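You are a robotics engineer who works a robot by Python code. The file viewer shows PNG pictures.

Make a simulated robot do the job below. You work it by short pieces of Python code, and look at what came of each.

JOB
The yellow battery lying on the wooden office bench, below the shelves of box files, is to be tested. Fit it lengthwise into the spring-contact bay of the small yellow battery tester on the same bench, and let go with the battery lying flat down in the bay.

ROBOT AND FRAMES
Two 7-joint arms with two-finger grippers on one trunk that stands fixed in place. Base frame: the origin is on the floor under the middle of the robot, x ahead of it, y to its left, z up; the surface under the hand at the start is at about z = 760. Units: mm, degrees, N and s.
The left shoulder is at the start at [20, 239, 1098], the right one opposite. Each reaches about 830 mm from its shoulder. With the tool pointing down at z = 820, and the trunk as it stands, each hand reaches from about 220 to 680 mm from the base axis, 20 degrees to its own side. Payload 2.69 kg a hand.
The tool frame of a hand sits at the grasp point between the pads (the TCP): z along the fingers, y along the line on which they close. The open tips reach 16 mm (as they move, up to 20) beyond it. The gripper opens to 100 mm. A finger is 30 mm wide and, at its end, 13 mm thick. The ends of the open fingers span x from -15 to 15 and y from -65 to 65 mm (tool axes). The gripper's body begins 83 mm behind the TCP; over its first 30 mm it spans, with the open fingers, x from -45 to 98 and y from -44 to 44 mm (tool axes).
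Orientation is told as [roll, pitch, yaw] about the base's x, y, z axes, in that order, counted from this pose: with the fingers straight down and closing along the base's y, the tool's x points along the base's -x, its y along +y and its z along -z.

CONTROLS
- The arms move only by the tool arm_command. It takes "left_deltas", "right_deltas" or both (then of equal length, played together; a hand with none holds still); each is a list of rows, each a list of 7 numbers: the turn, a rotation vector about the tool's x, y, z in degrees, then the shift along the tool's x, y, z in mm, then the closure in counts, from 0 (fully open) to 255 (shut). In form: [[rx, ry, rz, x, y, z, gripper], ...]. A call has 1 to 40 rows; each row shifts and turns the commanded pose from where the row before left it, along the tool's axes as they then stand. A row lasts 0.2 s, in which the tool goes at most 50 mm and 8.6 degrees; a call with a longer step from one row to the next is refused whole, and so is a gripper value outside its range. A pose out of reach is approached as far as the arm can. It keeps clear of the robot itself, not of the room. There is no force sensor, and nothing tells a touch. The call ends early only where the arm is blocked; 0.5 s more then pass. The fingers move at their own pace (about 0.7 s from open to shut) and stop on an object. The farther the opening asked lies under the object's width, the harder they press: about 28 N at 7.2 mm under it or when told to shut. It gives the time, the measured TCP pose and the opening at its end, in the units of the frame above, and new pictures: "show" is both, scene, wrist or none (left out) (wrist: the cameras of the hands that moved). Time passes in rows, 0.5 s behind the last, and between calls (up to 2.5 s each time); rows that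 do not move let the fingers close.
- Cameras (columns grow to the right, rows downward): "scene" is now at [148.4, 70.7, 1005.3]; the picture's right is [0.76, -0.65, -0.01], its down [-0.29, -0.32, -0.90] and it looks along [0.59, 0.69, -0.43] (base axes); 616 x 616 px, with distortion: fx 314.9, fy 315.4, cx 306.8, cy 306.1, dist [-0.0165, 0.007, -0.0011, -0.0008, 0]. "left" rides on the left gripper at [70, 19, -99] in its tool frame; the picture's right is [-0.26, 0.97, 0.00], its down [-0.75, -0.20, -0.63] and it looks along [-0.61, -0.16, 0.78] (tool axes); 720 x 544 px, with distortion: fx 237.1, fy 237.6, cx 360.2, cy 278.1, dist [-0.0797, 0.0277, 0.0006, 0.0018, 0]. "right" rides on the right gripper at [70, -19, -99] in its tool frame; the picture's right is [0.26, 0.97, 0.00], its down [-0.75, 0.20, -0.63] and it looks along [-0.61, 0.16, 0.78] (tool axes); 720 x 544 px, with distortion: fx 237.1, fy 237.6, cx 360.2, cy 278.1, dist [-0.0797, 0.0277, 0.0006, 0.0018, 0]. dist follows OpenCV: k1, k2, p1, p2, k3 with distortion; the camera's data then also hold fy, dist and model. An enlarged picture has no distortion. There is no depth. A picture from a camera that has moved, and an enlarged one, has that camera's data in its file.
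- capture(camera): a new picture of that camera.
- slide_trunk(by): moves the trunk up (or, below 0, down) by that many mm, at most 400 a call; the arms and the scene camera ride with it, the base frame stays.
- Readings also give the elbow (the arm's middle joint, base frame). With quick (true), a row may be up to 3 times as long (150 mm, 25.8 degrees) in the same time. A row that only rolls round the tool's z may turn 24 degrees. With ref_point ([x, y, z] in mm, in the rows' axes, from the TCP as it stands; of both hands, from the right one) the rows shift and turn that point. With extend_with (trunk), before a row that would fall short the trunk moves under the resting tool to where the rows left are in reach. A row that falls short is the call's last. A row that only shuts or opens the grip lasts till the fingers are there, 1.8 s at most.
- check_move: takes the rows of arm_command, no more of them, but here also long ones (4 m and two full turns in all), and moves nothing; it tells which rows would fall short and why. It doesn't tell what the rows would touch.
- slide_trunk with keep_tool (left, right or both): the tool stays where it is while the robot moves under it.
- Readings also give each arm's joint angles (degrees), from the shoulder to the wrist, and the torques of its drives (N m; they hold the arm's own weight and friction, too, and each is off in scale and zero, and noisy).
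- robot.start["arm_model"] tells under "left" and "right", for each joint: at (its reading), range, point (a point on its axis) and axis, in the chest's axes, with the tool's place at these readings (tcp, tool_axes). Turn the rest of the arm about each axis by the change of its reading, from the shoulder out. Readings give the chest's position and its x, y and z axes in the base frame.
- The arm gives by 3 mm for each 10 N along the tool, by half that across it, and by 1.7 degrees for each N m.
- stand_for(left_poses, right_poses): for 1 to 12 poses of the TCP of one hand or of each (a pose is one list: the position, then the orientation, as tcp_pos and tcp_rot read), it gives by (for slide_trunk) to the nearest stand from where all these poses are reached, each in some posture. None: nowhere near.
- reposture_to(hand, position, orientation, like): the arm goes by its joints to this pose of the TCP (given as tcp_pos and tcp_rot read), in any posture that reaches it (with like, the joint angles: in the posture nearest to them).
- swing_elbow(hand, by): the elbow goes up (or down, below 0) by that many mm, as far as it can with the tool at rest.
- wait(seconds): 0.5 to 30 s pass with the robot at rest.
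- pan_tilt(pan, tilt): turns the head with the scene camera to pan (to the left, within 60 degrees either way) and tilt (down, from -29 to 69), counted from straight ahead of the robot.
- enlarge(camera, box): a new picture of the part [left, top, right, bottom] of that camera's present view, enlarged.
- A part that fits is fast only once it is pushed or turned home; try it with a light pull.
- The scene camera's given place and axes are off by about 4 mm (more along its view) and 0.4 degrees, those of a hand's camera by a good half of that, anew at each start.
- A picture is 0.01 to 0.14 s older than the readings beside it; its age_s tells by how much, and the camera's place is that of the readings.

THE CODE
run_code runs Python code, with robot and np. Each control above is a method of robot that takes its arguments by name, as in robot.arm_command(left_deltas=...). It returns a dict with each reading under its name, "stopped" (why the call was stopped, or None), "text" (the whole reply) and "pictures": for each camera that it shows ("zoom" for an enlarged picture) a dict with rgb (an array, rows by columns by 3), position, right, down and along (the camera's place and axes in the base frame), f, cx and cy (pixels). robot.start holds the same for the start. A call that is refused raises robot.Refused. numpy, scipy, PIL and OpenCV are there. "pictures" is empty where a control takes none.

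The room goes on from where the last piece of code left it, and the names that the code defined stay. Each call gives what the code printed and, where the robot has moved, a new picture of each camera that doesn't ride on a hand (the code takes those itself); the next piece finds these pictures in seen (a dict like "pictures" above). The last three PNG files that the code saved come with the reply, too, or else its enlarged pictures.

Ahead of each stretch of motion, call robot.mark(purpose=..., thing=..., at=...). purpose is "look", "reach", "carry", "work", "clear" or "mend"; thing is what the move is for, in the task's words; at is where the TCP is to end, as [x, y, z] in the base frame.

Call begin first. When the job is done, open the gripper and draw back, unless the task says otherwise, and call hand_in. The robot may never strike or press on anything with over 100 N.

Request:
begin()

```text
The code runs in /workdir/runs/start0.
time: 0.0
left_tcp_pos: [342.4, 362.9, 988.2]
left_tcp_rot: [-0.2, 0.1, 0.0]
left_opening: 100.0
left_joint angles: [169.4, 12.7, -17.4, 124.7, -12.6, -41.0, -10.2]
left_joint torques: [8.88, -4.99, 1.05, -4.94, -0.07, 0.03, 0.06]
left_elbow: [105.8, 318.9, 1399.1]
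right_tcp_pos: [359.9, 57.5, 1034.8]
right_tcp_rot: [0.0, 0.0, 0.0]
right_opening: 99.9
right_joint angles: [120.8, 5.0, 83.6, 95.7, 119.4, 84.3, -92.6]
right_joint torques: [20.05, 3.53, 9.52, -2.16, 0.05, 0.03, -0.11]
right_elbow: [301.4, -238.6, 1260.2]
trunk travel left (down, up): [-325.0, 365.0]
chest position: [18.3, 0.4, 1098.9]
chest axes: [[0.9999, -0.0001, -0.0172], [0.0001, 1.0, -0.0001], [0.0172, 0.0001, 0.9999]]
head pan, tilt: [49.2, 24.6]
at 0 s; pictures: scene
```

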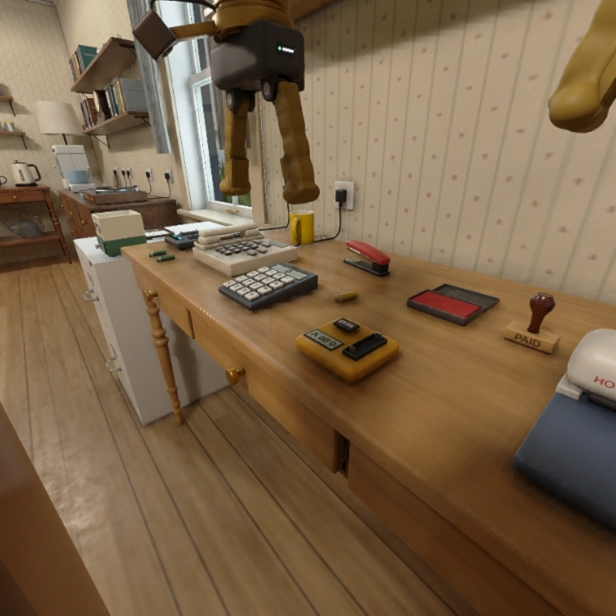

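```python
print(robot.start.keys())
print(robot.start['arm_model'])
from PIL import Image
r=robot.enlarge(camera='scene',box=[280,270,420,410])
z=r['pictures']['zoom']; print({k:v for k,v in z.items() if k!='rgb'}, z['rgb'].shape)
Image.fromarray(z['rgb']).save('z1.png')
for c in ['left','right']:
    r=robot.capture(camera=c)
    p=r['pictures'][c]; print({k:v for k,v in p.items() if k!='rgb'})
    Image.fromarray(p['rgb']).save(c+'.png')
p=robot.start['pictures']['scene'];print({k:v for k,v in p.items() if k!='rgb'})
```

```text
dict_keys(['stopped', 'text', 'time', 'left_tcp_pos', 'left_tcp_rot', 'left_opening', 'left_joint angles', 'left_joint torques', 'left_elbow', 'right_tcp_pos', 'right_tcp_rot', 'right_opening', 'right_joint angles', 'right_joint torques', 'right_elbow', 'trunk travel left (down, up)', 'chest position', 'chest axes', 'head pan, tilt', 'pictures', 'arm_model'])
{'left': {'at': [169.35, 12.73, -17.42, 124.71, -12.61, -41.01, -10.22], 'range': [[-66.0, 170.0], [-23.0, 147.0], [-147.0, 147.0], [2.0, 144.0], [-164.0, 164.0], [-115.0, 115.0], [-172.0, 172.0]], 'point': [[1.1, 169.7, 0.5], [1.1, 238.7, 0.5], [16.9, 260.1, 93.5], [81.3, 318.4, 303.8], [164.9, 339.6, 253.6], [300.6, 362.8, 105.4], [302.5, 362.7, 50.4]], 'axis': [[0.0, -1.0, -0.0001], [-0.9858, 0.0, 0.1678], [-0.1636, -0.2203, -0.9616], [-0.3305, 0.9307, -0.157], [-0.6709, -0.1147, 0.7326], [0.1776, -0.9841, 0.0086], [-0.0339, 0.0026, 0.9994]], 'slides': [False, False, False, False, False, False, False], 'tcp': [307.6, 362.3, -99.5], 'tool_axes': [[-0.9994, -0.0003, -0.0339], [-0.0003, 1.0, -0.0027], [0.0339, -0.0026, -0.9994]]}, 'right': {'at': [120.8, 5.0, 83.63, 95.65, 119.38, 84.25, -92.56], 'range': [[-66.0, 170.0], [-23.0, 147.0], [-147.0, 147.0], [2.0, 144.0], [-164.0, 164.0], [-115.0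, 115.0], [-172.0, 172.0]], 'point': [[1.1, -169.9, 0.4], [1.1, -238.9, 0.4], [83.0, -247.3, 51.2], [278.0, -237.7, 168.2], [307.9, -142.8, 173.9], [317.6, 58.4, 153.7], [319.4, 58.3, 98.7]], 'axis': [[0.0, -1.0, -0.0001], [0.5268, 0.0001, -0.85], [0.8468, -0.0872, 0.5247], [-0.5153, 0.1104, 0.8499], [0.048, 0.9938, -0.1], [-0.9984, 0.0449, -0.0339], [0.0339, -0.0014, -0.9994]], 'slides': [False, False, False, False, False, False, False], 'tcp': [324.5, 58.1, -51.2], 'tool_axes': [[-0.9994, 0.0002, -0.0339], [0.0002, 1.0, -0.0014], [0.0339, -0.0014, -0.9994]]}}
{'position': array([ 148.4,   70.7, 1005.3]), 'right': array([ 0.757 , -0.6533, -0.013 ]), 'down': array([-0.288 , -0.3157, -0.9041]), 'along': array([ 0.5866,  0.6881, -0.4271]), 'f': 1379.7, 'cx': 117.2, 'cy': 158.4, 'age_s': 0.043} (616, 616, 3)
{'position': array([ 271.2,  382.2, 1085. ]), 'right': array([ 0.2576,  0.9662, -0.0025]), 'down': array([ 0.7517, -0.1988,  0.6288]), 'along': array([ 0.6071, -0.1639, -0.7775]), 'f': 237.1, 'cx': 360.2, 'cy': 278.1, 'fy': 237.6, 'dist': array([-0.0797,  0.0277,  0.0006,  0.0018,  0.    ]), 'model': 'radial', 'age_s': 0.05}
{'position': array([ 290.3,   38.5, 1132.5]), 'right': array([-0.2581,  0.9661, -0.    ]), 'down': array([0.7504, 0.2005, 0.6299]), 'along': array([ 0.6086,  0.1625, -0.7767]), 'f': 237.1, 'cx': 360.2, 'cy': 278.1, 'fy': 237.6, 'dist': array([-0.0797,  0.0277,  0.0006,  0.0018,  0.    ]), 'model': 'radial', 'age_s': 0.032}
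{'position': array([ 148.4,   70.7, 1005.3]), 'right': array([ 0.757 , -0.6533, -0.013 ]), 'down': array([-0.288 , -0.3157, -0.9041]), 'along': array([ 0.5866,  0.6881, -0.4271]), 'f': 314.9, 'cx': 306.8, 'cy': 306.1, 'fy': 315.4, 'dist': array([-0.0165,  0.007 , -0.0011, -0.0008,  0.    ]), 'model': 'radial', 'age_s': 0.043}
at 0 s; pictures: z1.png, left.png, right.png
```

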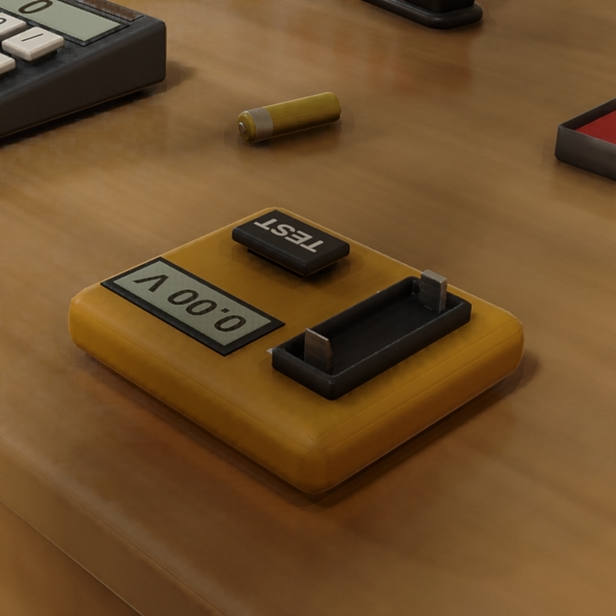

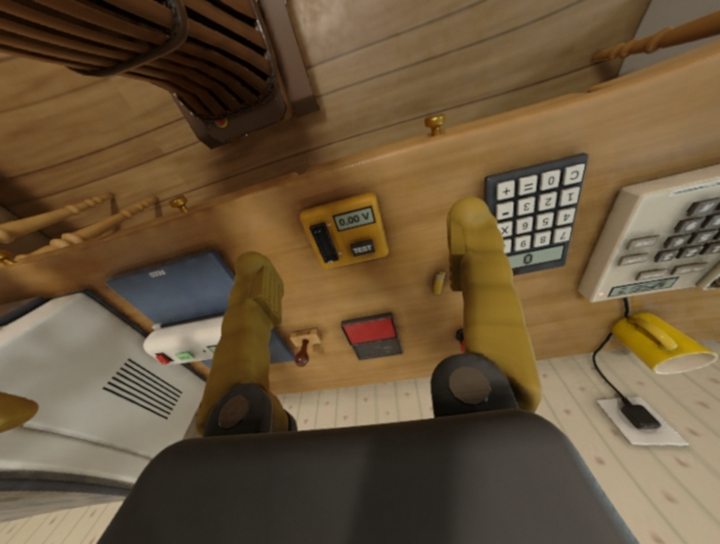

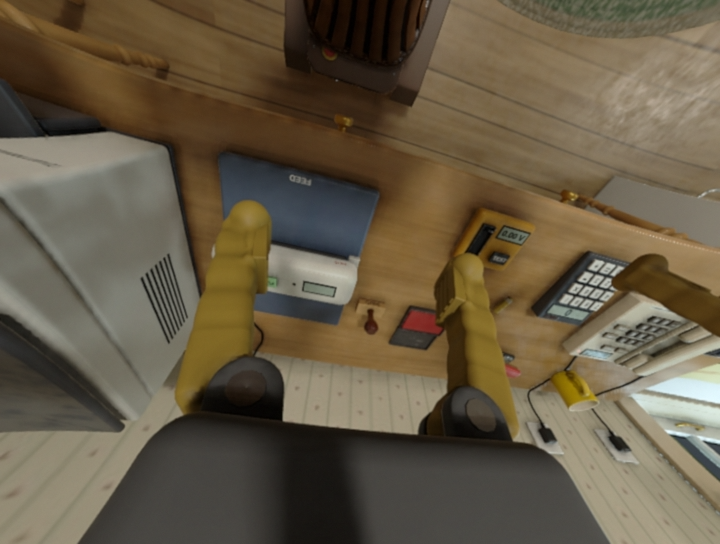

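```python
Z={}
def zoom(name,cam,box):
    r=robot.enlarge(camera=cam,box=box)
    z=r['pictures']['zoom']; Z[name]=z
    print(name,{k:v for k,v in z.items() if k!='rgb'}, z['rgb'].shape)
    Image.fromarray(z['rgb']).save(name+'.png')
    return z
zoom('s_t','scene',[325,318,405,398])
zoom('l_t','left',[290,180,400,290])
zoom('r_t','right',[440,190,550,300])
```

```text
s_t {'position': array([ 148.4,   70.7, 1005.3]), 'right': array([ 0.757 , -0.6533, -0.013 ]), 'down': array([-0.288 , -0.3157, -0.9041]), 'along': array([ 0.5866,  0.6881, -0.4271]), 'f': 2411.0, 'cx': -139.3, 'cy': -90.4, 'age_s': 0.043} (616, 616, 3)
l_t {'position': array([ 271.2,  382.2, 1085. ]), 'right': array([ 0.2576,  0.9662, -0.0025]), 'down': array([ 0.7517, -0.1988,  0.6288]), 'along': array([ 0.6071, -0.1639, -0.7775]), 'f': 1156.3, 'cx': 436.9, 'cy': 488.1, 'age_s': 0.05} (546, 720, 3)
r_t {'position': array([ 290.3,   38.5, 1132.5]), 'right': array([-0.2581,  0.9661, -0.    ]), 'down': array([0.7504, 0.2005, 0.6299]), 'along': array([ 0.6086,  0.1625, -0.7767]), 'f': 1127.7, 'cx': -303.3, 'cy': 438.5, 'age_s': 0.032} (546, 720, 3)
at 0 s; pictures: s_t.png, l_t.png, r_t.png
```

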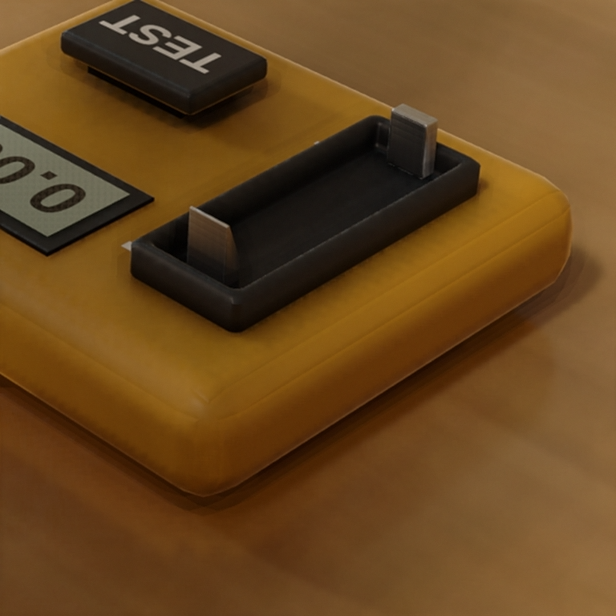

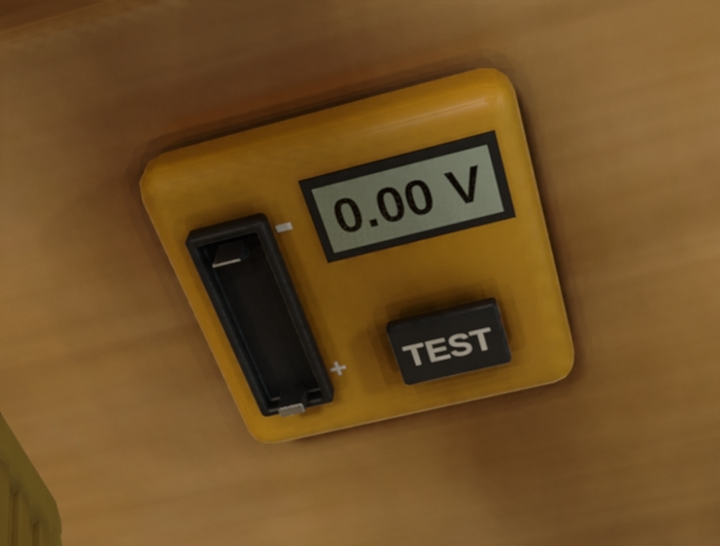

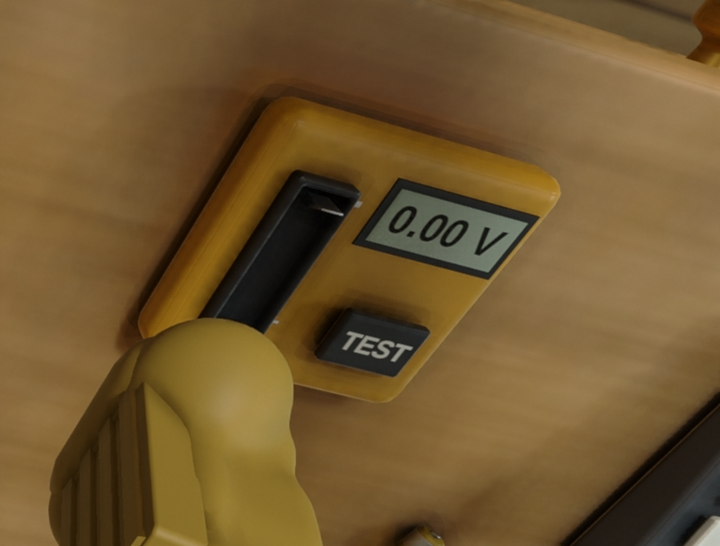

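```python
zoom('s_b','scene',[320,272,372,324])
zoom('l_b','left',[400,245,480,325])
zoom('r_b','right',[465,265,545,345])
```

```text
s_b {'position': array([ 148.4,   70.7, 1005.3]), 'right': array([ 0.757 , -0.6533, -0.013 ]), 'down': array([-0.288 , -0.3157, -0.9041]), 'along': array([ 0.5866,  0.6881, -0.4271]), 'f': 3722.6, 'cx': -156.0, 'cy': 403.3, 'age_s': 0.043} (616, 616, 3)
l_b {'position': array([ 271.2,  382.2, 1085. ]), 'right': array([ 0.2576,  0.9662, -0.0025]), 'down': array([ 0.7517, -0.1988,  0.6288]), 'along': array([ 0.6071, -0.1639, -0.7775]), 'f': 1592.0, 'cx': -183.8, 'cy': 226.2, 'age_s': 0.05} (546, 720, 3)
r_b {'position': array([ 290.3,   38.5, 1132.5]), 'right': array([-0.2581,  0.9661, -0.    ]), 'down': array([0.7504, 0.2005, 0.6299]), 'along': array([ 0.6086,  0.1625, -0.7767]), 'f': 1557.2, 'cx': -620.3, 'cy': 89.7, 'age_s': 0.032} (546, 720, 3)
at 0 s; pictures: s_b.png, l_b.png, r_b.png
```

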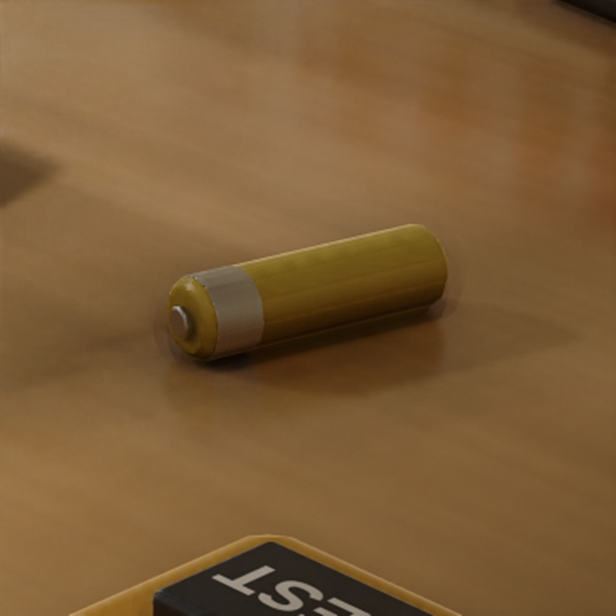

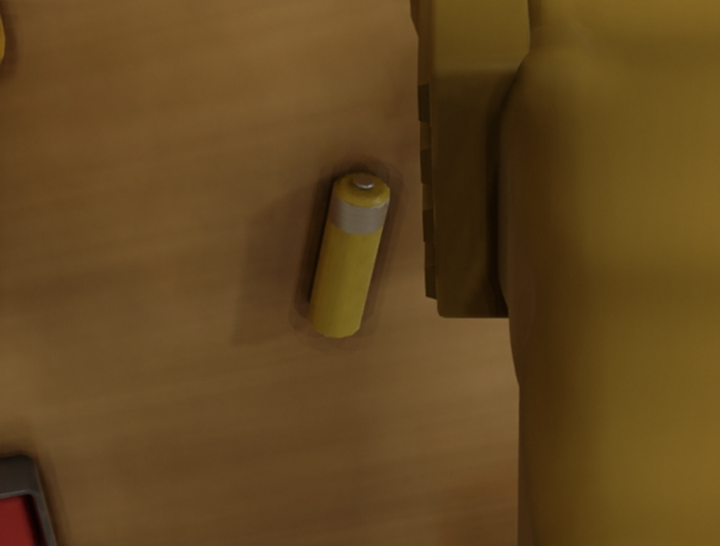

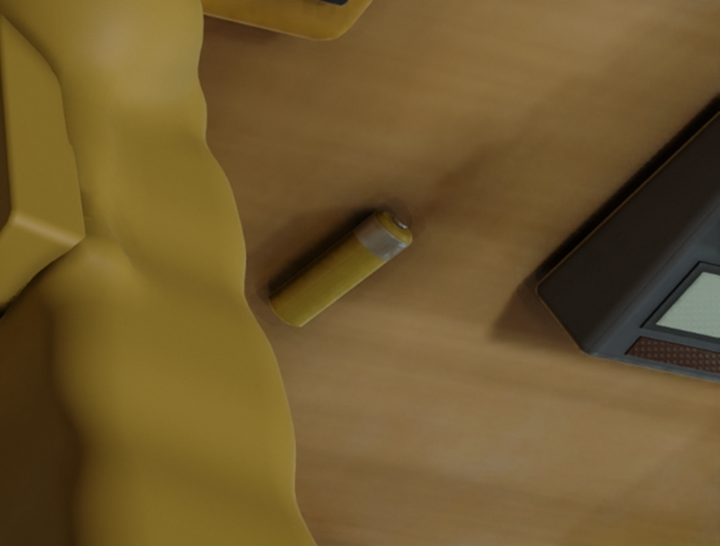

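```python
def ray(z,u,v):
    d=z['along']+z['right']*(u-z['cx'])/z['f']+z['down']*(v-z['cy'])/z['f']
    return np.array(z['position'],float),d/np.linalg.norm(d)
def tri(obs):
    A=np.zeros((3,3));b=np.zeros(3);R=[]
    for n,u,v in obs:
        o,d=ray(Z[n],u,v);M=np.eye(3)-np.outer(d,d);A+=M;b+=M@o;R.append((o,M))
    p=np.linalg.solve(A,b)
    return p.round(1),[round(float(np.linalg.norm(M@(p-o))),1) for o,M in R]
def onz(n,u,v,h):
    o,d=ray(Z[n],u,v);return (o+d*(h-o[2])/d[2]).round(1)
def proj(n,p):
    z=Z[n];q=np.array(p)-z['position'];w=q@z['along']
    return np.array([z['cx']+z['f']*(q@z['right'])/w, z['cy']+z['f']*(q@z['down'])/w])
print('nub',tri([('s_b',178,322),('l_b',364,183),('r_b',400,221)]))
print('neg',tri([('s_b',426,264),('l_b',335,320),('r_b',286,309)]))
print('spring top a',tri([('s_t',191,206),('l_t',241,260),('r_t',343,215)]))
print('spring top b',tri([('s_t',229,225),('l_t',213,266),('r_t',321,209)]))
print('plus top',tri([('s_t',414,113),('l_t',292,410)]))
print('lcd',tri([('s_t',154,199),('l_t',329,262),('r_t',353,243)]))
print('lcd',tri([('s_t',48,254),('l_t',299,181),('r_t',398,178)]))
zoom('s_spr','scene',[340,334,368,362])
zoom('s_plus','scene',[364,322,392,350])
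zoom('l_bay','left',[300,215,350,270])
```

```text
nub (array([547.1, 454. , 760.4]), [1.3, 0.8, 1.8])
neg (array([594.2, 443.7, 760. ]), [1.2, 0.6, 1.7])
spring top a (array([405.4, 290. , 795. ]), [1.3, 0.9, 1.9])
spring top b (array([405.3, 281.8, 795.1]), [1.1, 1.0, 1.9])
plus top (array([457.8, 285.5, 792.7]), [0.3, 0.3])
lcd (array([418.9, 310.2, 781.2]), [1.3, 0.8, 1.9])
lcd (array([393.2, 310. , 781.2]), [1.2, 1.0, 2.0])
s_spr {'position': array([ 148.4,   70.7, 1005.3]), 'right': array([ 0.757 , -0.6533, -0.013 ]), 'down': array([-0.288 , -0.3157, -0.9041]), 'along': array([ 0.5866,  0.6881, -0.4271]), 'f': 4932.5, 'cx': -432.6, 'cy': -348.5, 'age_s': 0.043} (616, 616, 3)
s_plus {'position': array([ 148.4,   70.7, 1005.3]), 'right': array([ 0.757 , -0.6533, -0.013 ]), 'down': array([-0.288 , -0.3157, -0.9041]), 'along': array([ 0.5866,  0.6881, -0.4271]), 'f': 4932.5, 'cx': -809.2, 'cy': -160.5, 'age_s': 0.043} (616, 616, 3)
l_bay {'position': array([ 271.2,  382.2, 1085. ]), 'right': array([ 0.2576,  0.9662, -0.0025]), 'down': array([ 0.7517, -0.1988,  0.6288]), 'along': array([ 0.6071, -0.1639, -0.7775]), 'f': 2327.3, 'cx': 709.6, 'cy': 625.8, 'age_s': 0.05} (546, 720, 3)
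at 0 s; pictures: s_spr.png, s_plus.png, l_bay.png
```

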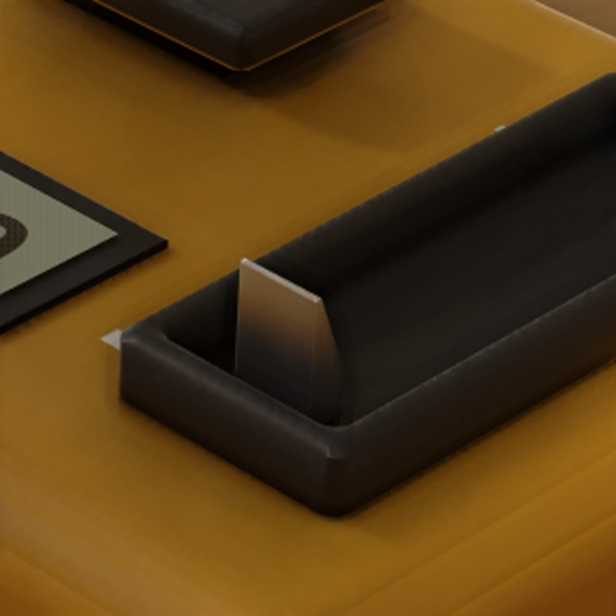

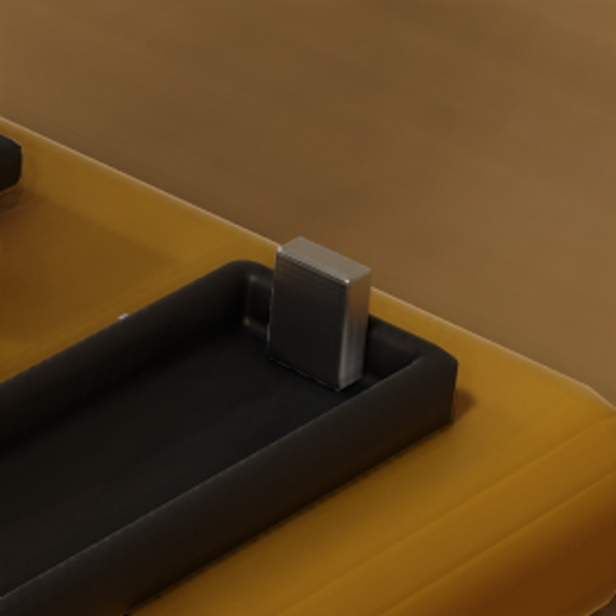

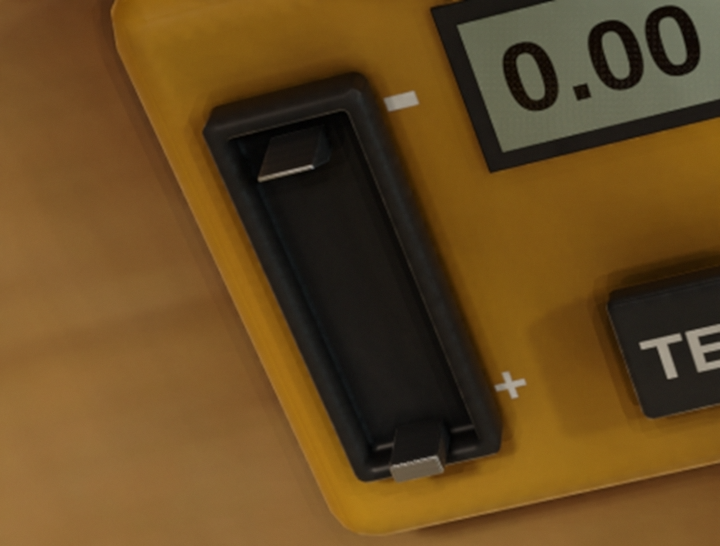

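```python
zoom('s_f','scene',[210,120,330,240])
zoom('l_f1','left',[215,235,315,335])
zoom('l_f2','left',[425,185,545,305])
```

```text
s_f {'position': array([ 148.4,   70.7, 1005.3]), 'right': array([ 0.757 , -0.6533, -0.013 ]), 'down': array([-0.288 , -0.3157, -0.9041]), 'along': array([ 0.5866,  0.6881, -0.4271]), 'f': 1610.6, 'cx': 496.5, 'cy': 953.3, 'age_s': 0.043} (616, 616, 3)
l_f1 {'position': array([ 271.2,  382.2, 1085. ]), 'right': array([ 0.2576,  0.9662, -0.0025]), 'down': array([ 0.7517, -0.1988,  0.6288]), 'along': array([ 0.6071, -0.1639, -0.7775]), 'f': 1254.9, 'cx': 878.0, 'cy': 235.6, 'age_s': 0.05} (546, 720, 3)
l_f2 {'position': array([ 271.2,  382.2, 1085. ]), 'right': array([ 0.2576,  0.9662, -0.0025]), 'down': array([ 0.7517, -0.1988,  0.6288]), 'along': array([ 0.6071, -0.1639, -0.7775]), 'f': 1034.8, 'cx': -203.7, 'cy': 424.8, 'age_s': 0.05} (546, 720, 3)
at 0 s; pictures: s_f.png, l_f1.png, l_f2.png
```

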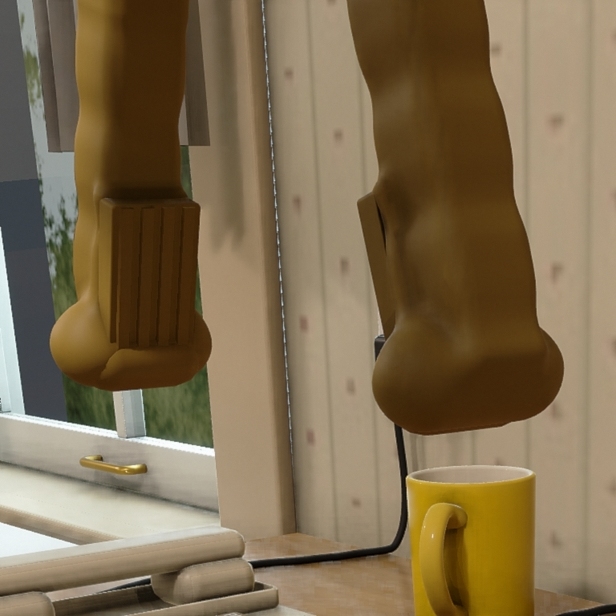

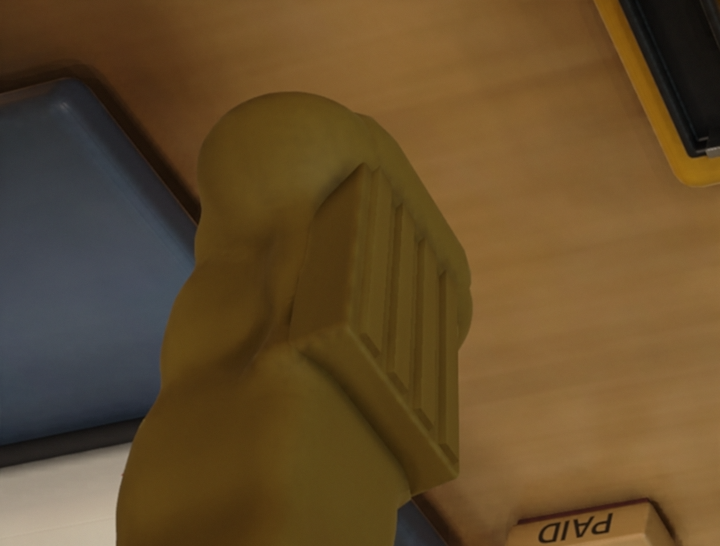

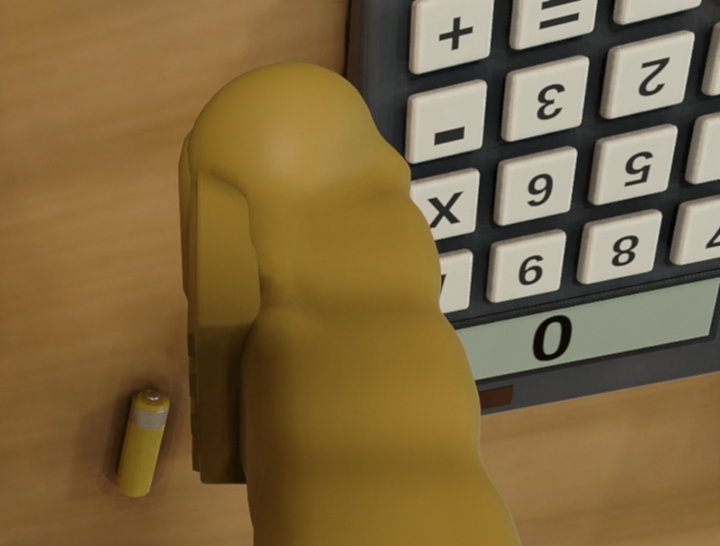

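```python
from scipy.spatial.transform import Rotation as Rot
R0=np.diag([-1.,1,-1])
def Rtool(rpy): return Rot.from_euler('xyz',rpy,degrees=True).as_matrix()@R0
def onplane(n,u,v,p0,nrm):
    o,d=ray(Z[n],u,v);nrm=np.array(nrm,float);return o+d*((np.array(p0)-o)@nrm)/(d@nrm)
P=np.array(robot.start['left_tcp_pos']);R=Rtool(robot.start['left_tcp_rot'])
for uv in [(113,207),(199,206),(111,343),(192,343),(108,374),(130,389),(175,385),(50,343),(211,343)]:
    print(uv,[ (R.T@(onplane('s_f',*uv,P+R@[0,y,0],R[:,1])-P)).round(1) for y in (50,57)])
for uv in [(372,378),(430,435),(500,427),(563,370),(358,198),(382,335)]:
    print(uv,[ (R.T@(onplane('s_f',*uv,P+R@[0,y,0],R[:,1])-P)).round(1) for y in (-50,-57)])
for uv in [(347,322),(458,475),(364,162),(460,350)]:
    print(uv,[ (R.T@(onplane('l_f1',*uv,P+R@[0,y,0],R[:,1])-P)).round(1) for y in (-50,-51)])
zoom('r_lf','right',[600,235,700,335])
print('plus corners')
for a,b in [((277,251),(438,456)),((299,237),(444,472)),((371,268),(394,481)),((347,283),(391,466))]:
    print(tri([('s_plus',*a),('l_bay',*b)]))
print('spring',tri([('s_spr',243,260),('l_bay',313,168)]),tri([('s_spr',319,298),('l_bay',259,180)]))
```

```text
(113, 207) [array([  7.4,  50. , -15.5]), array([  3.6,  57. , -15.5])]
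(199, 206) [array([-13.9,  50. , -15.4]), array([-18.2,  57. , -15.4])]
(111, 343) [array([11.4, 50. , 11.6]), array([ 7.6, 57. , 12.2])]
(192, 343) [array([-9.1, 50. , 12.9]), array([-13.2,  57. ,  13.4])]
(108, 374) [array([12.9, 50. , 18. ]), array([ 9.2, 57. , 18.7])]
(130, 389) [array([ 7.9, 50. , 21.5]), array([ 4.1, 57. , 22.3])]
(175, 385) [array([-3.6, 50. , 21.5]), array([-7.7, 57. , 22.3])]
(50, 343) [array([25.9, 50. , 10.8]), array([22.4, 57. , 11.3])]
(211, 343) [array([-14.1,  50. ,  13.2]), array([-18.3,  57. ,  13.7])]
(372, 378) [array([ 14.5, -50. ,  12.4]), array([ 19.7, -57. ,  11.6])]
(430, 435) [array([  1.8, -50. ,  23.3]), array([  7.4, -57. ,  22.2])]
(500, 427) [array([-15.2, -50. ,  23.4]), array([ -9.2, -57. ,  22.3])]
(563, 370) [array([-31.5, -50. ,  14.3]), array([-25. , -57. ,  13.4])]
(358, 198) [array([ 15.8, -50. , -16.4]), array([ 20.9, -57. , -16.3])]
(382, 335) [array([ 11.9, -50. ,   5.5]), array([ 17.2, -57. ,   4.9])]
(347, 322) [array([  6.3, -50. , -10. ]), array([  5.3, -51. ,  -8.8])]
(458, 475) [array([-16.4, -50. , -10. ]), array([-17.7, -51. ,  -8.8])]
(364, 162) [array([ 13.3, -50. ,   6.3]), array([ 12.5, -51. ,   7.8])]
(460, 350) [array([ -9.9, -50. ,   2.3]), array([-11.1, -51. ,   3.7])]
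r_lf {'position': array([ 290.3,   38.5, 1132.5]), 'right': array([-0.2581,  0.9661, -0.    ]), 'down': array([0.7504, 0.2005, 0.6299]), 'along': array([ 0.6086,  0.1625, -0.7767]), 'f': 1230.8, 'cx': -1207.1, 'cy': 236.3, 'age_s': 0.032} (546, 720, 3)
plus corners
(array([456.6, 289.2, 792.2]), [0.4, 0.4])
(array([459.5, 289.2, 792.4]), [0.4, 0.4])
(array([458.9, 281.3, 792.9]), [0.3, 0.3])
(array([456.3, 281.7, 792.4]), [0.4, 0.4])
spring (array([404.6, 289.1, 794.4]), [0.5, 0.5]) (array([404.5, 281.2, 794.7]), [0.4, 0.4])
at 0 s; pictures: r_lf.png
```

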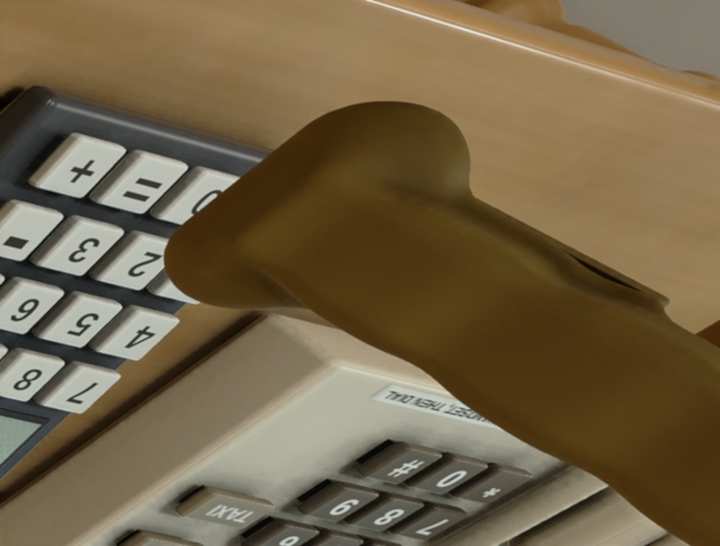

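```python
from scipy.spatial.transform import Slerp
def rows_path(P,R,wps,g0):
    # wps: list of (pos,Rot matrix,grip) poses, one per row
    rows=[]
    for p,Rn,g in wps:
        rv=Rot.from_matrix(R.T@Rn).as_rotvec(degrees=True)
        d=R.T@(np.array(p)-P)
        rows.append([*map(float,rv),*map(float,d),float(g)])
        P=np.array(p,float);R=Rn
    return rows
def lin(p0,e0,p1,e1,n,g):
    return [(np.array(p0)+(np.array(p1)-np.array(p0))*t,Rtool(np.array(e0)+(np.array(e1)-np.array(e0))*t),g) for t in np.arange(1,n+1)/n]
P=np.array(robot.start['left_tcp_pos']);E=np.array(robot.start['left_tcp_rot']);R=Rtool(E)
pick=[571,449,774]
for yaw2 in (-180,180):
    w=lin(P,E,[571,449,830],[0,0,-12.3],3,160)+lin([571,449,830],[0,0,-12.3],pick,[0,0,-12.3],1,160)+lin(pick,[0,0,-12.3],[571,449,840],[0,0,-12.3],1,160)+lin([571,449,840],[0,0,-12.3],[432,286,840],[0,0,yaw2],10,160)+lin([432,286,840],[0,0,yaw2],[432,286,803],[0,0,yaw2],1,160)
    r=robot.check_move(left_deltas=rows_path(P,R,w,0));print(yaw2,r)
print(robot.stand_for(left_poses=[pick+[0,0,-12.3],[432,286,803,0,0,180]]))
print('LR only',tri([('l_b',364,183),('r_b',400,221)]),tri([('l_t',329,262),('r_t',353,243)]),tri([('l_t',299,181),('r_t',398,178)]))
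print('button',onz('l_t',405,384,789),onz('l_t',388,328,789),onz('l_t',511,362,789))
```

```text
-180 {'stopped': None, 'text': 'every row is in reach', 'every row is in reach': '', 'pictures': {}}
180 {'stopped': None, 'text': 'every row is in reach', 'every row is in reach': '', 'pictures': {}}
{'stopped': None, 'text': 'by: -100.0', 'by': -100.0, 'pictures': {}}
LR only (array([546.2, 453. , 762.6]), [1.0, 1.0]) (array([418.6, 310.1, 783.2]), [1.1, 1.1]) (array([393.1, 309.8, 782.9]), [1.3, 1.3])
button [460.1 320.9 789. ] [439.7 321.5 789. ] [460.7 354.1 789. ]
at 0 s; pictures: scene
```

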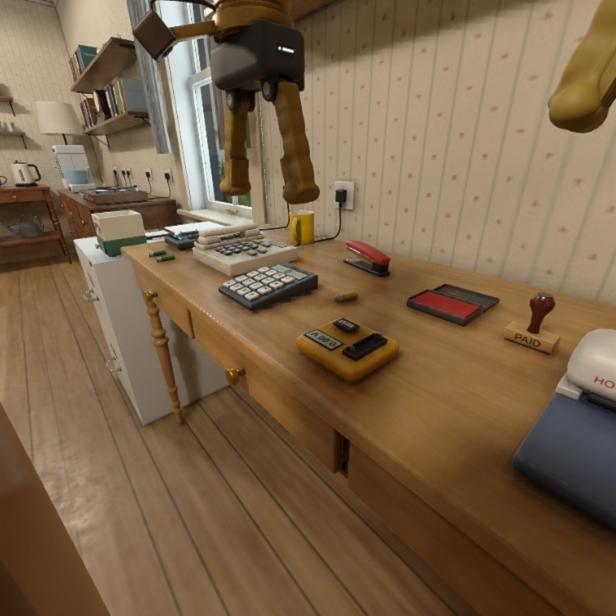

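```python
def ease(n):
    t=np.arange(1,n+1)/n;return t*t*(3-2*t)
def seg(p0,e0,p1,e1,n,g0,g1=None):
    g1=g0 if g1 is None else g1
    p0,p1,e0,e1=[np.array(a,float) for a in (p0,p1,e0,e1)]
    return [(p0+(p1-p0)*t,Rtool(e0+(e1-e0)*t),round(g0+(g1-g0)*t)) for t in ease(n)]
LOG=[]
def go(w,P0,E0,show='both'):
    global last
    r=robot.arm_command(left_deltas=rows_path(np.array(P0,float),Rtool(E0),w,0),show=show)
    last=r;LOG.append(r)
    print({k:r[k] for k in r if k.startswith('left') or k in('stopped','time','chest position')})
    return r
robot.mark(purpose='reach',thing='yellow battery',at=[570,449,815])
r=go(seg(P,E,[570,449,815],[0,0,-12.3],10,0,165),P,E)
Image.fromarray(r['pictures']['left']['rgb']).save('left.png')
print({k:v for k,v in r['pictures']['left'].items() if k!='rgb'})
print({k:v for k,v in r['pictures']['scene'].items() if k!='rgb'})
```

```text
{'stopped': None, 'time': 3.6, 'left_tcp_pos': [568.7, 448.4, 814.4], 'left_tcp_rot': [0.0, 0.0, -12.4], 'left_opening': 35.7, 'left_joint angles': [111.7, 24.9, 1.5, 56.3, -12.5, -53.4, -27.8], 'left_joint torques': [17.59, -2.99, 1.13, -5.01, -0.1, 0.16, 0.11], 'left_elbow': [302.6, 372.5, 1180.4], "left joints allow a turn about the tool's z of": [160.0, -220.0], 'chest position': [18.4, 0.4, 1098.9]}
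{'position': array([504.1, 481.3, 912.7]), 'right': array([4.584e-01, 8.888e-01, 2.000e-04]), 'down': array([ 0.6901, -0.3561,  0.6301]), 'along': array([ 0.5601, -0.2887, -0.7765]), 'f': 237.1, 'cx': 360.2, 'cy': 278.1, 'fy': 237.6, 'dist': array([-0.0797,  0.0277,  0.0006,  0.0018,  0.    ]), 'model': 'radial', 'age_s': 0.05}
{'position': array([ 148.5,   70.7, 1005.3]), 'right': array([ 0.7569, -0.6533, -0.013 ]), 'down': array([-0.288 , -0.3157, -0.9041]), 'along': array([ 0.5866,  0.6881, -0.4271]), 'f': 314.9, 'cx': 306.8, 'cy': 306.1, 'fy': 315.4, 'dist': array([-0.0165,  0.007 , -0.0011, -0.0008,  0.    ]), 'model': 'radial', 'age_s': 0.044}
at 4 s; pictures: scene, left.png
```

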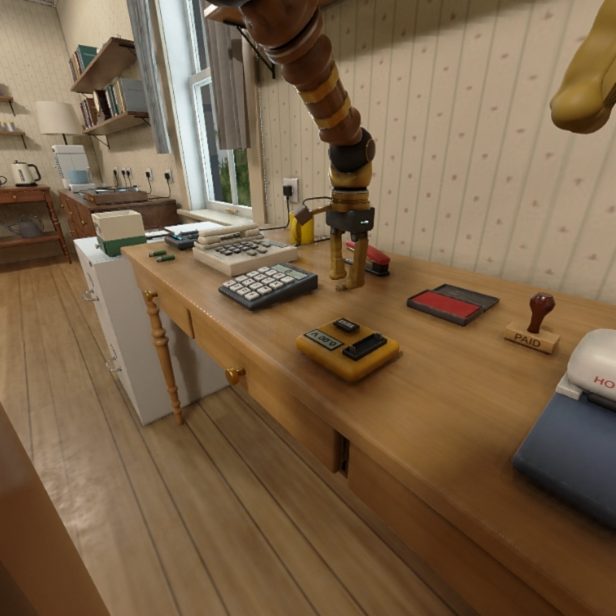

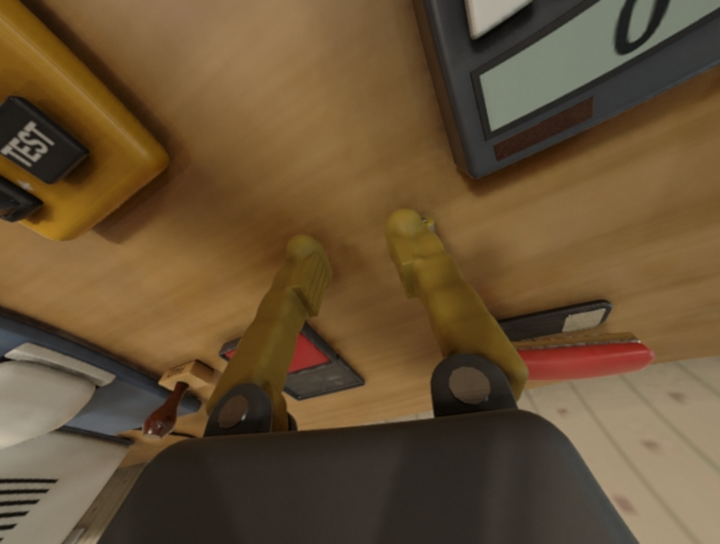

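```python
zoom('s_b2','scene',[315,250,385,320])
zoom('l_b2','left',[280,180,480,330])
zoom('r_b2','right',[465,265,545,345])
print(proj('s_b2',[547,454,760.4]),proj('l_b2',[547,454,760.4]),proj('l_b2',[594,444,760.4]))
print(proj('s_b2',[568.7,448.4,814.4]))
```

```text
s_b2 {'position': array([ 148.5,   70.7, 1005.3]), 'right': array([ 0.7569, -0.6533, -0.013 ]), 'down': array([-0.288 , -0.3157, -0.9041]), 'along': array([ 0.5866,  0.6881, -0.4271]), 'f': 2765.9, 'cx': -72.0, 'cy': 492.9, 'age_s': 0.044} (616, 616, 3)
l_b2 {'position': array([504.1, 481.3, 912.7]), 'right': array([4.584e-01, 8.888e-01, 2.000e-04]), 'down': array([ 0.6901, -0.3561,  0.6301]), 'along': array([ 0.5601, -0.2887, -0.7765]), 'f': 830.8, 'cx': 288.2, 'cy': 357.3, 'age_s': 0.05} (546, 720, 3)
r_b2 {'position': array([ 290.8,   38.1, 1133.6]), 'right': array([-0.2572,  0.9663, -0.0021]), 'down': array([0.7521, 0.2015, 0.6275]), 'along': array([ 0.6068,  0.1599, -0.7787]), 'f': 1557.2, 'cx': -620.3, 'cy': 89.7, 'age_s': 0.033} (546, 720, 3)
[177.89087548 426.92639001] [262.58878296  43.96094943] [325.37874167 261.69904981]
[275.10140102 174.56641461]
at 4 s; pictures: s_b2.png, l_b2.png, r_b2.png
```

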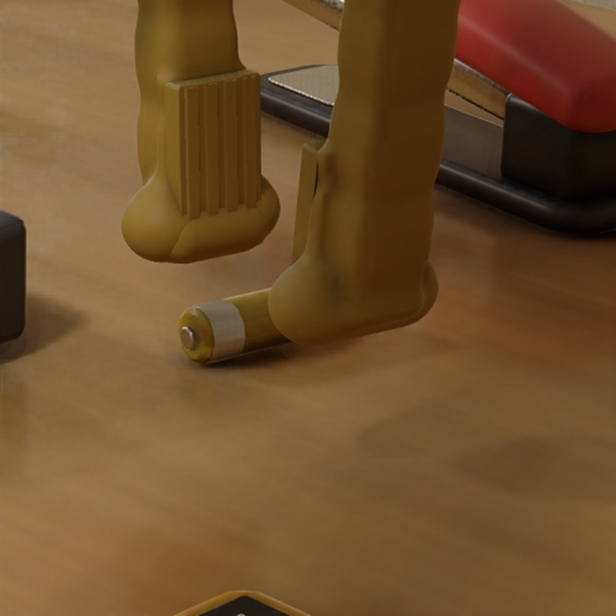

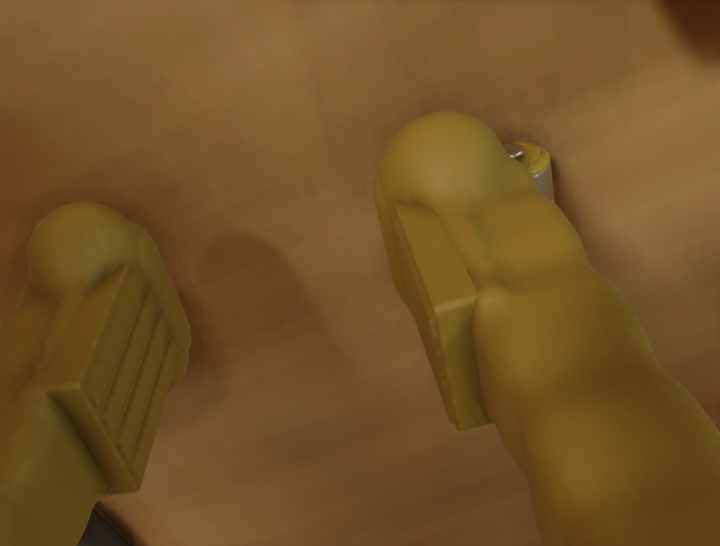

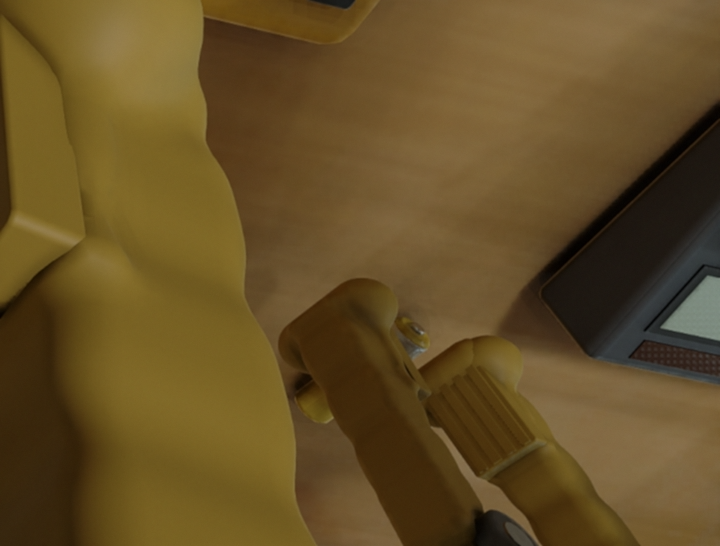

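```python
print('nub',tri([('s_b2',187,337),('l_b2',517,154),('r_b2',420,332)]))
print('nub s+l',tri([('s_b2',187,337),('l_b2',517,154)]))
print(onz('r_b2',420,332,761),onz('r_b2',309,408,761),onz('l_b2',517,154,761),onz('s_b2',187,337,760))
print('start',onz('r_b',400,221,761),onz('r_b',286,309,761))
zoom('s_b3','scene',[325,270,365,310])
zoom('l_b3','left',[400,200,460,250])
zoom('r_b3','right',[485,290,530,330])
```

```text
nub (array([587.7, 489.4, 762.4]), [2.7, 1.1, 2.9])
nub s+l (array([587.4, 489.1, 760.5]), [1.3, 1.3])
[592.2 495.  761. ] [637.9 482.8 761. ] [588.5 488.3 761. ] [586.4 489.8 760. ]
start [548.4 455.6 761. ] [594.9 445.1 761. ]
s_b3 {'position': array([ 148.5,   70.7, 1005.3]), 'right': array([ 0.7569, -0.6533, -0.013 ]), 'down': array([-0.288 , -0.3157, -0.9041]), 'along': array([ 0.5866,  0.6881, -0.4271]), 'f': 4841.7, 'cx': -279.8, 'cy': 554.8, 'age_s': 0.044} (616, 616, 3)
l_b3 {'position': array([504.1, 481.3, 912.7]), 'right': array([4.584e-01, 8.888e-01, 2.000e-04]), 'down': array([ 0.6901, -0.3561,  0.6301]), 'along': array([ 0.5601, -0.2887, -0.7765]), 'f': 2519.7, 'cx': -392.5, 'cy': 845.3, 'age_s': 0.05} (546, 720, 3)
r_b3 {'position': array([ 290.8,   38.1, 1133.6]), 'right': array([-0.2572,  0.9663, -0.0021]), 'down': array([0.7521, 0.2015, 0.6275]), 'along': array([ 0.6068,  0.1599, -0.7787]), 'f': 3011.8, 'cx': -1563.5, 'cy': -143.5, 'age_s': 0.033} (546, 720, 3)
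at 4 s; pictures: s_b3.png, l_b3.png, r_b3.png
```

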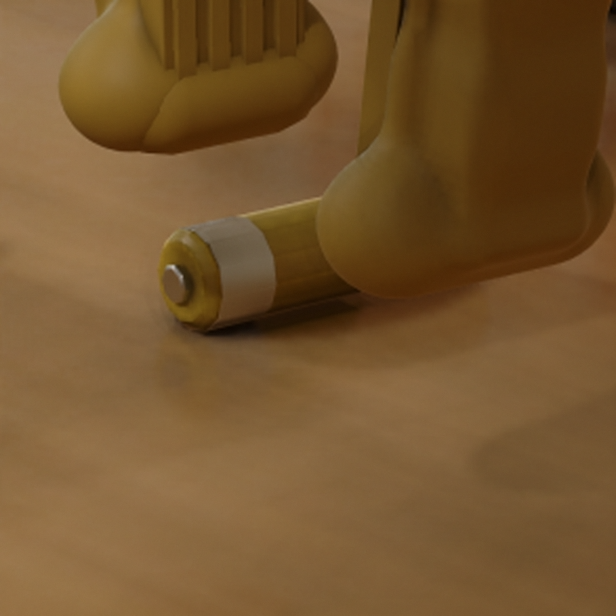

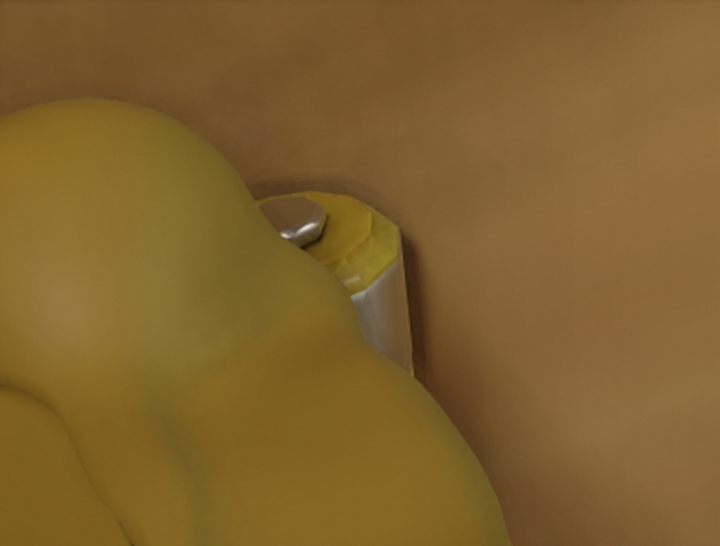

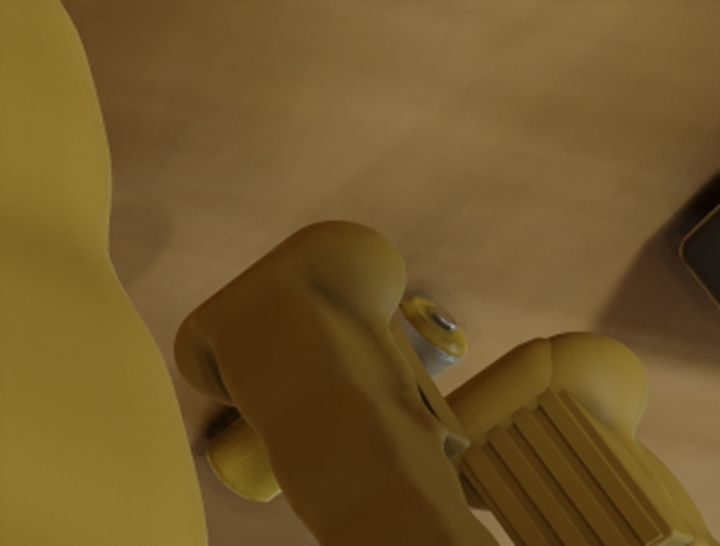

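```python
r=robot.capture(camera='right');pr=r['pictures']['right']
Image.fromarray(pr['rgb']).resize((1440,1088),Image.LANCZOS).save('right.png')
print({k:v for k,v in last.items() if k.startswith('right')})
print(last['text'])
P1=np.array(last['left_tcp_pos']);E1=np.array(last['left_tcp_rot'])
C=np.array([611,483,761.])
for roll,pit in [(0,-6),(0,-8),(0,-10),(0,-12),(0,-14),(0,-16),(4,-10),(5,-11),(6,-9),(4,-12)]:
    e=[roll,pit,-15];Rt=Rtool(e);p=C-Rt@[0,0,14]
    w=p-Rt@[0,0,205]
    rr=robot.check_move(left_deltas=rows_path(P1,Rtool(E1),[(p+[0,0,35],Rt,165),(p,Rt,165)],0))
    print(e,p.round(1),np.linalg.norm(w-[19.4,239,1099]).round(1),np.linalg.norm((w-[19.4,239,1099])[:2]).round(1),rr['text'][:200],robot.stand_for(left_poses=[[*map(float,p),*e]])['text'])
```

```text
{'right_tcp_pos': [360.4, 56.8, 1034.2], 'right_tcp_rot': [0.0, 0.1, 0.0], 'right_opening': 99.9, 'right_joint angles': [120.8, 5.2, 83.6, 95.8, 119.4, 84.2, -92.6], 'right_joint torques': [20.24, 4.35, 9.64, -2.05, 0.03, 0.02, -0.09], 'right_elbow': [300.7, -236.9, 1260.2]}
time: 3.6
left_tcp_pos: [568.7, 448.4, 814.4]
left_tcp_rot: [0.0, 0.0, -12.4]
left_opening: 35.7
left_joint angles: [111.7, 24.9, 1.5, 56.3, -12.5, -53.4, -27.8]
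left_joint torques: [17.59, -2.99, 1.13, -5.01, -0.1, 0.16, 0.11]
left_elbow: [302.6, 372.5, 1180.4]
right_tcp_pos: [360.4, 56.8, 1034.2]
right_tcp_rot: [0.0, 0.1, 0.0]
right_opening: 99.9
right_joint angles: [120.8, 5.2, 83.6, 95.8, 119.4, 84.2, -92.6]
right_joint torques: [20.24, 4.35, 9.64, -2.05, 0.03, 0.02, -0.09]
right_elbow: [300.7, -236.9, 1260.2]
left joints allow a turn about the tool's z of: [160.0, -220.0]
trunk travel left (down, up): [-325.0, 365.0]
chest position: [18.4, 0.4, 1098.9]
chest axes: [[0.9999, -0.0001, -0.0173], [0.0001, 1.0, -0.0001], [0.0173, 0.0001, 0.9999]]
head pan, tilt: [49.2, 24.6]
[0, -6, -15] [609.6 483.4 774.9] 633.4 621.9 left hand would fall short: row 2 (row 2: the arm is stretched; short by 24.0 mm and 0.0 degrees; the last pose is in reach with the trunk moved by -50.0 mm; with extend_with the robot looks for a pla by: None
[0, -8, -15] [609.1 483.5 774.9] 627.8 616.0 every row is in reach by: None
[0, -10, -15] [608.7 483.6 774.8] 622.3 610.2 every row is in reach by: None
[0, -12, -15] [608.2 483.8 774.7] 617.0 604.4 every row is in reach by: None
[0, -14, -15] [607.7 483.9 774.6] 611.7 598.7 every row is in reach by: None
[0, -16, -15] [607.3 484.  774.5] 606.7 593.1 every row is in reach by: None
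[4, -10, -15] [608.4 482.7 774.8] 613.1 600.6 every row is in reach by: None
[5, -11, -15] [608.1 482.5 774.7] 608.1 595.4 every row is in reach by: None
[6, -9, -15] [608.5 482.2 774.8] 611.5 599.0 every row is in reach by: None
[4, -12, -15] [607.9 482.8 774.7] 607.6 594.8 every row is in reach by: None
at 4 s; pictures: scene, right.png
```

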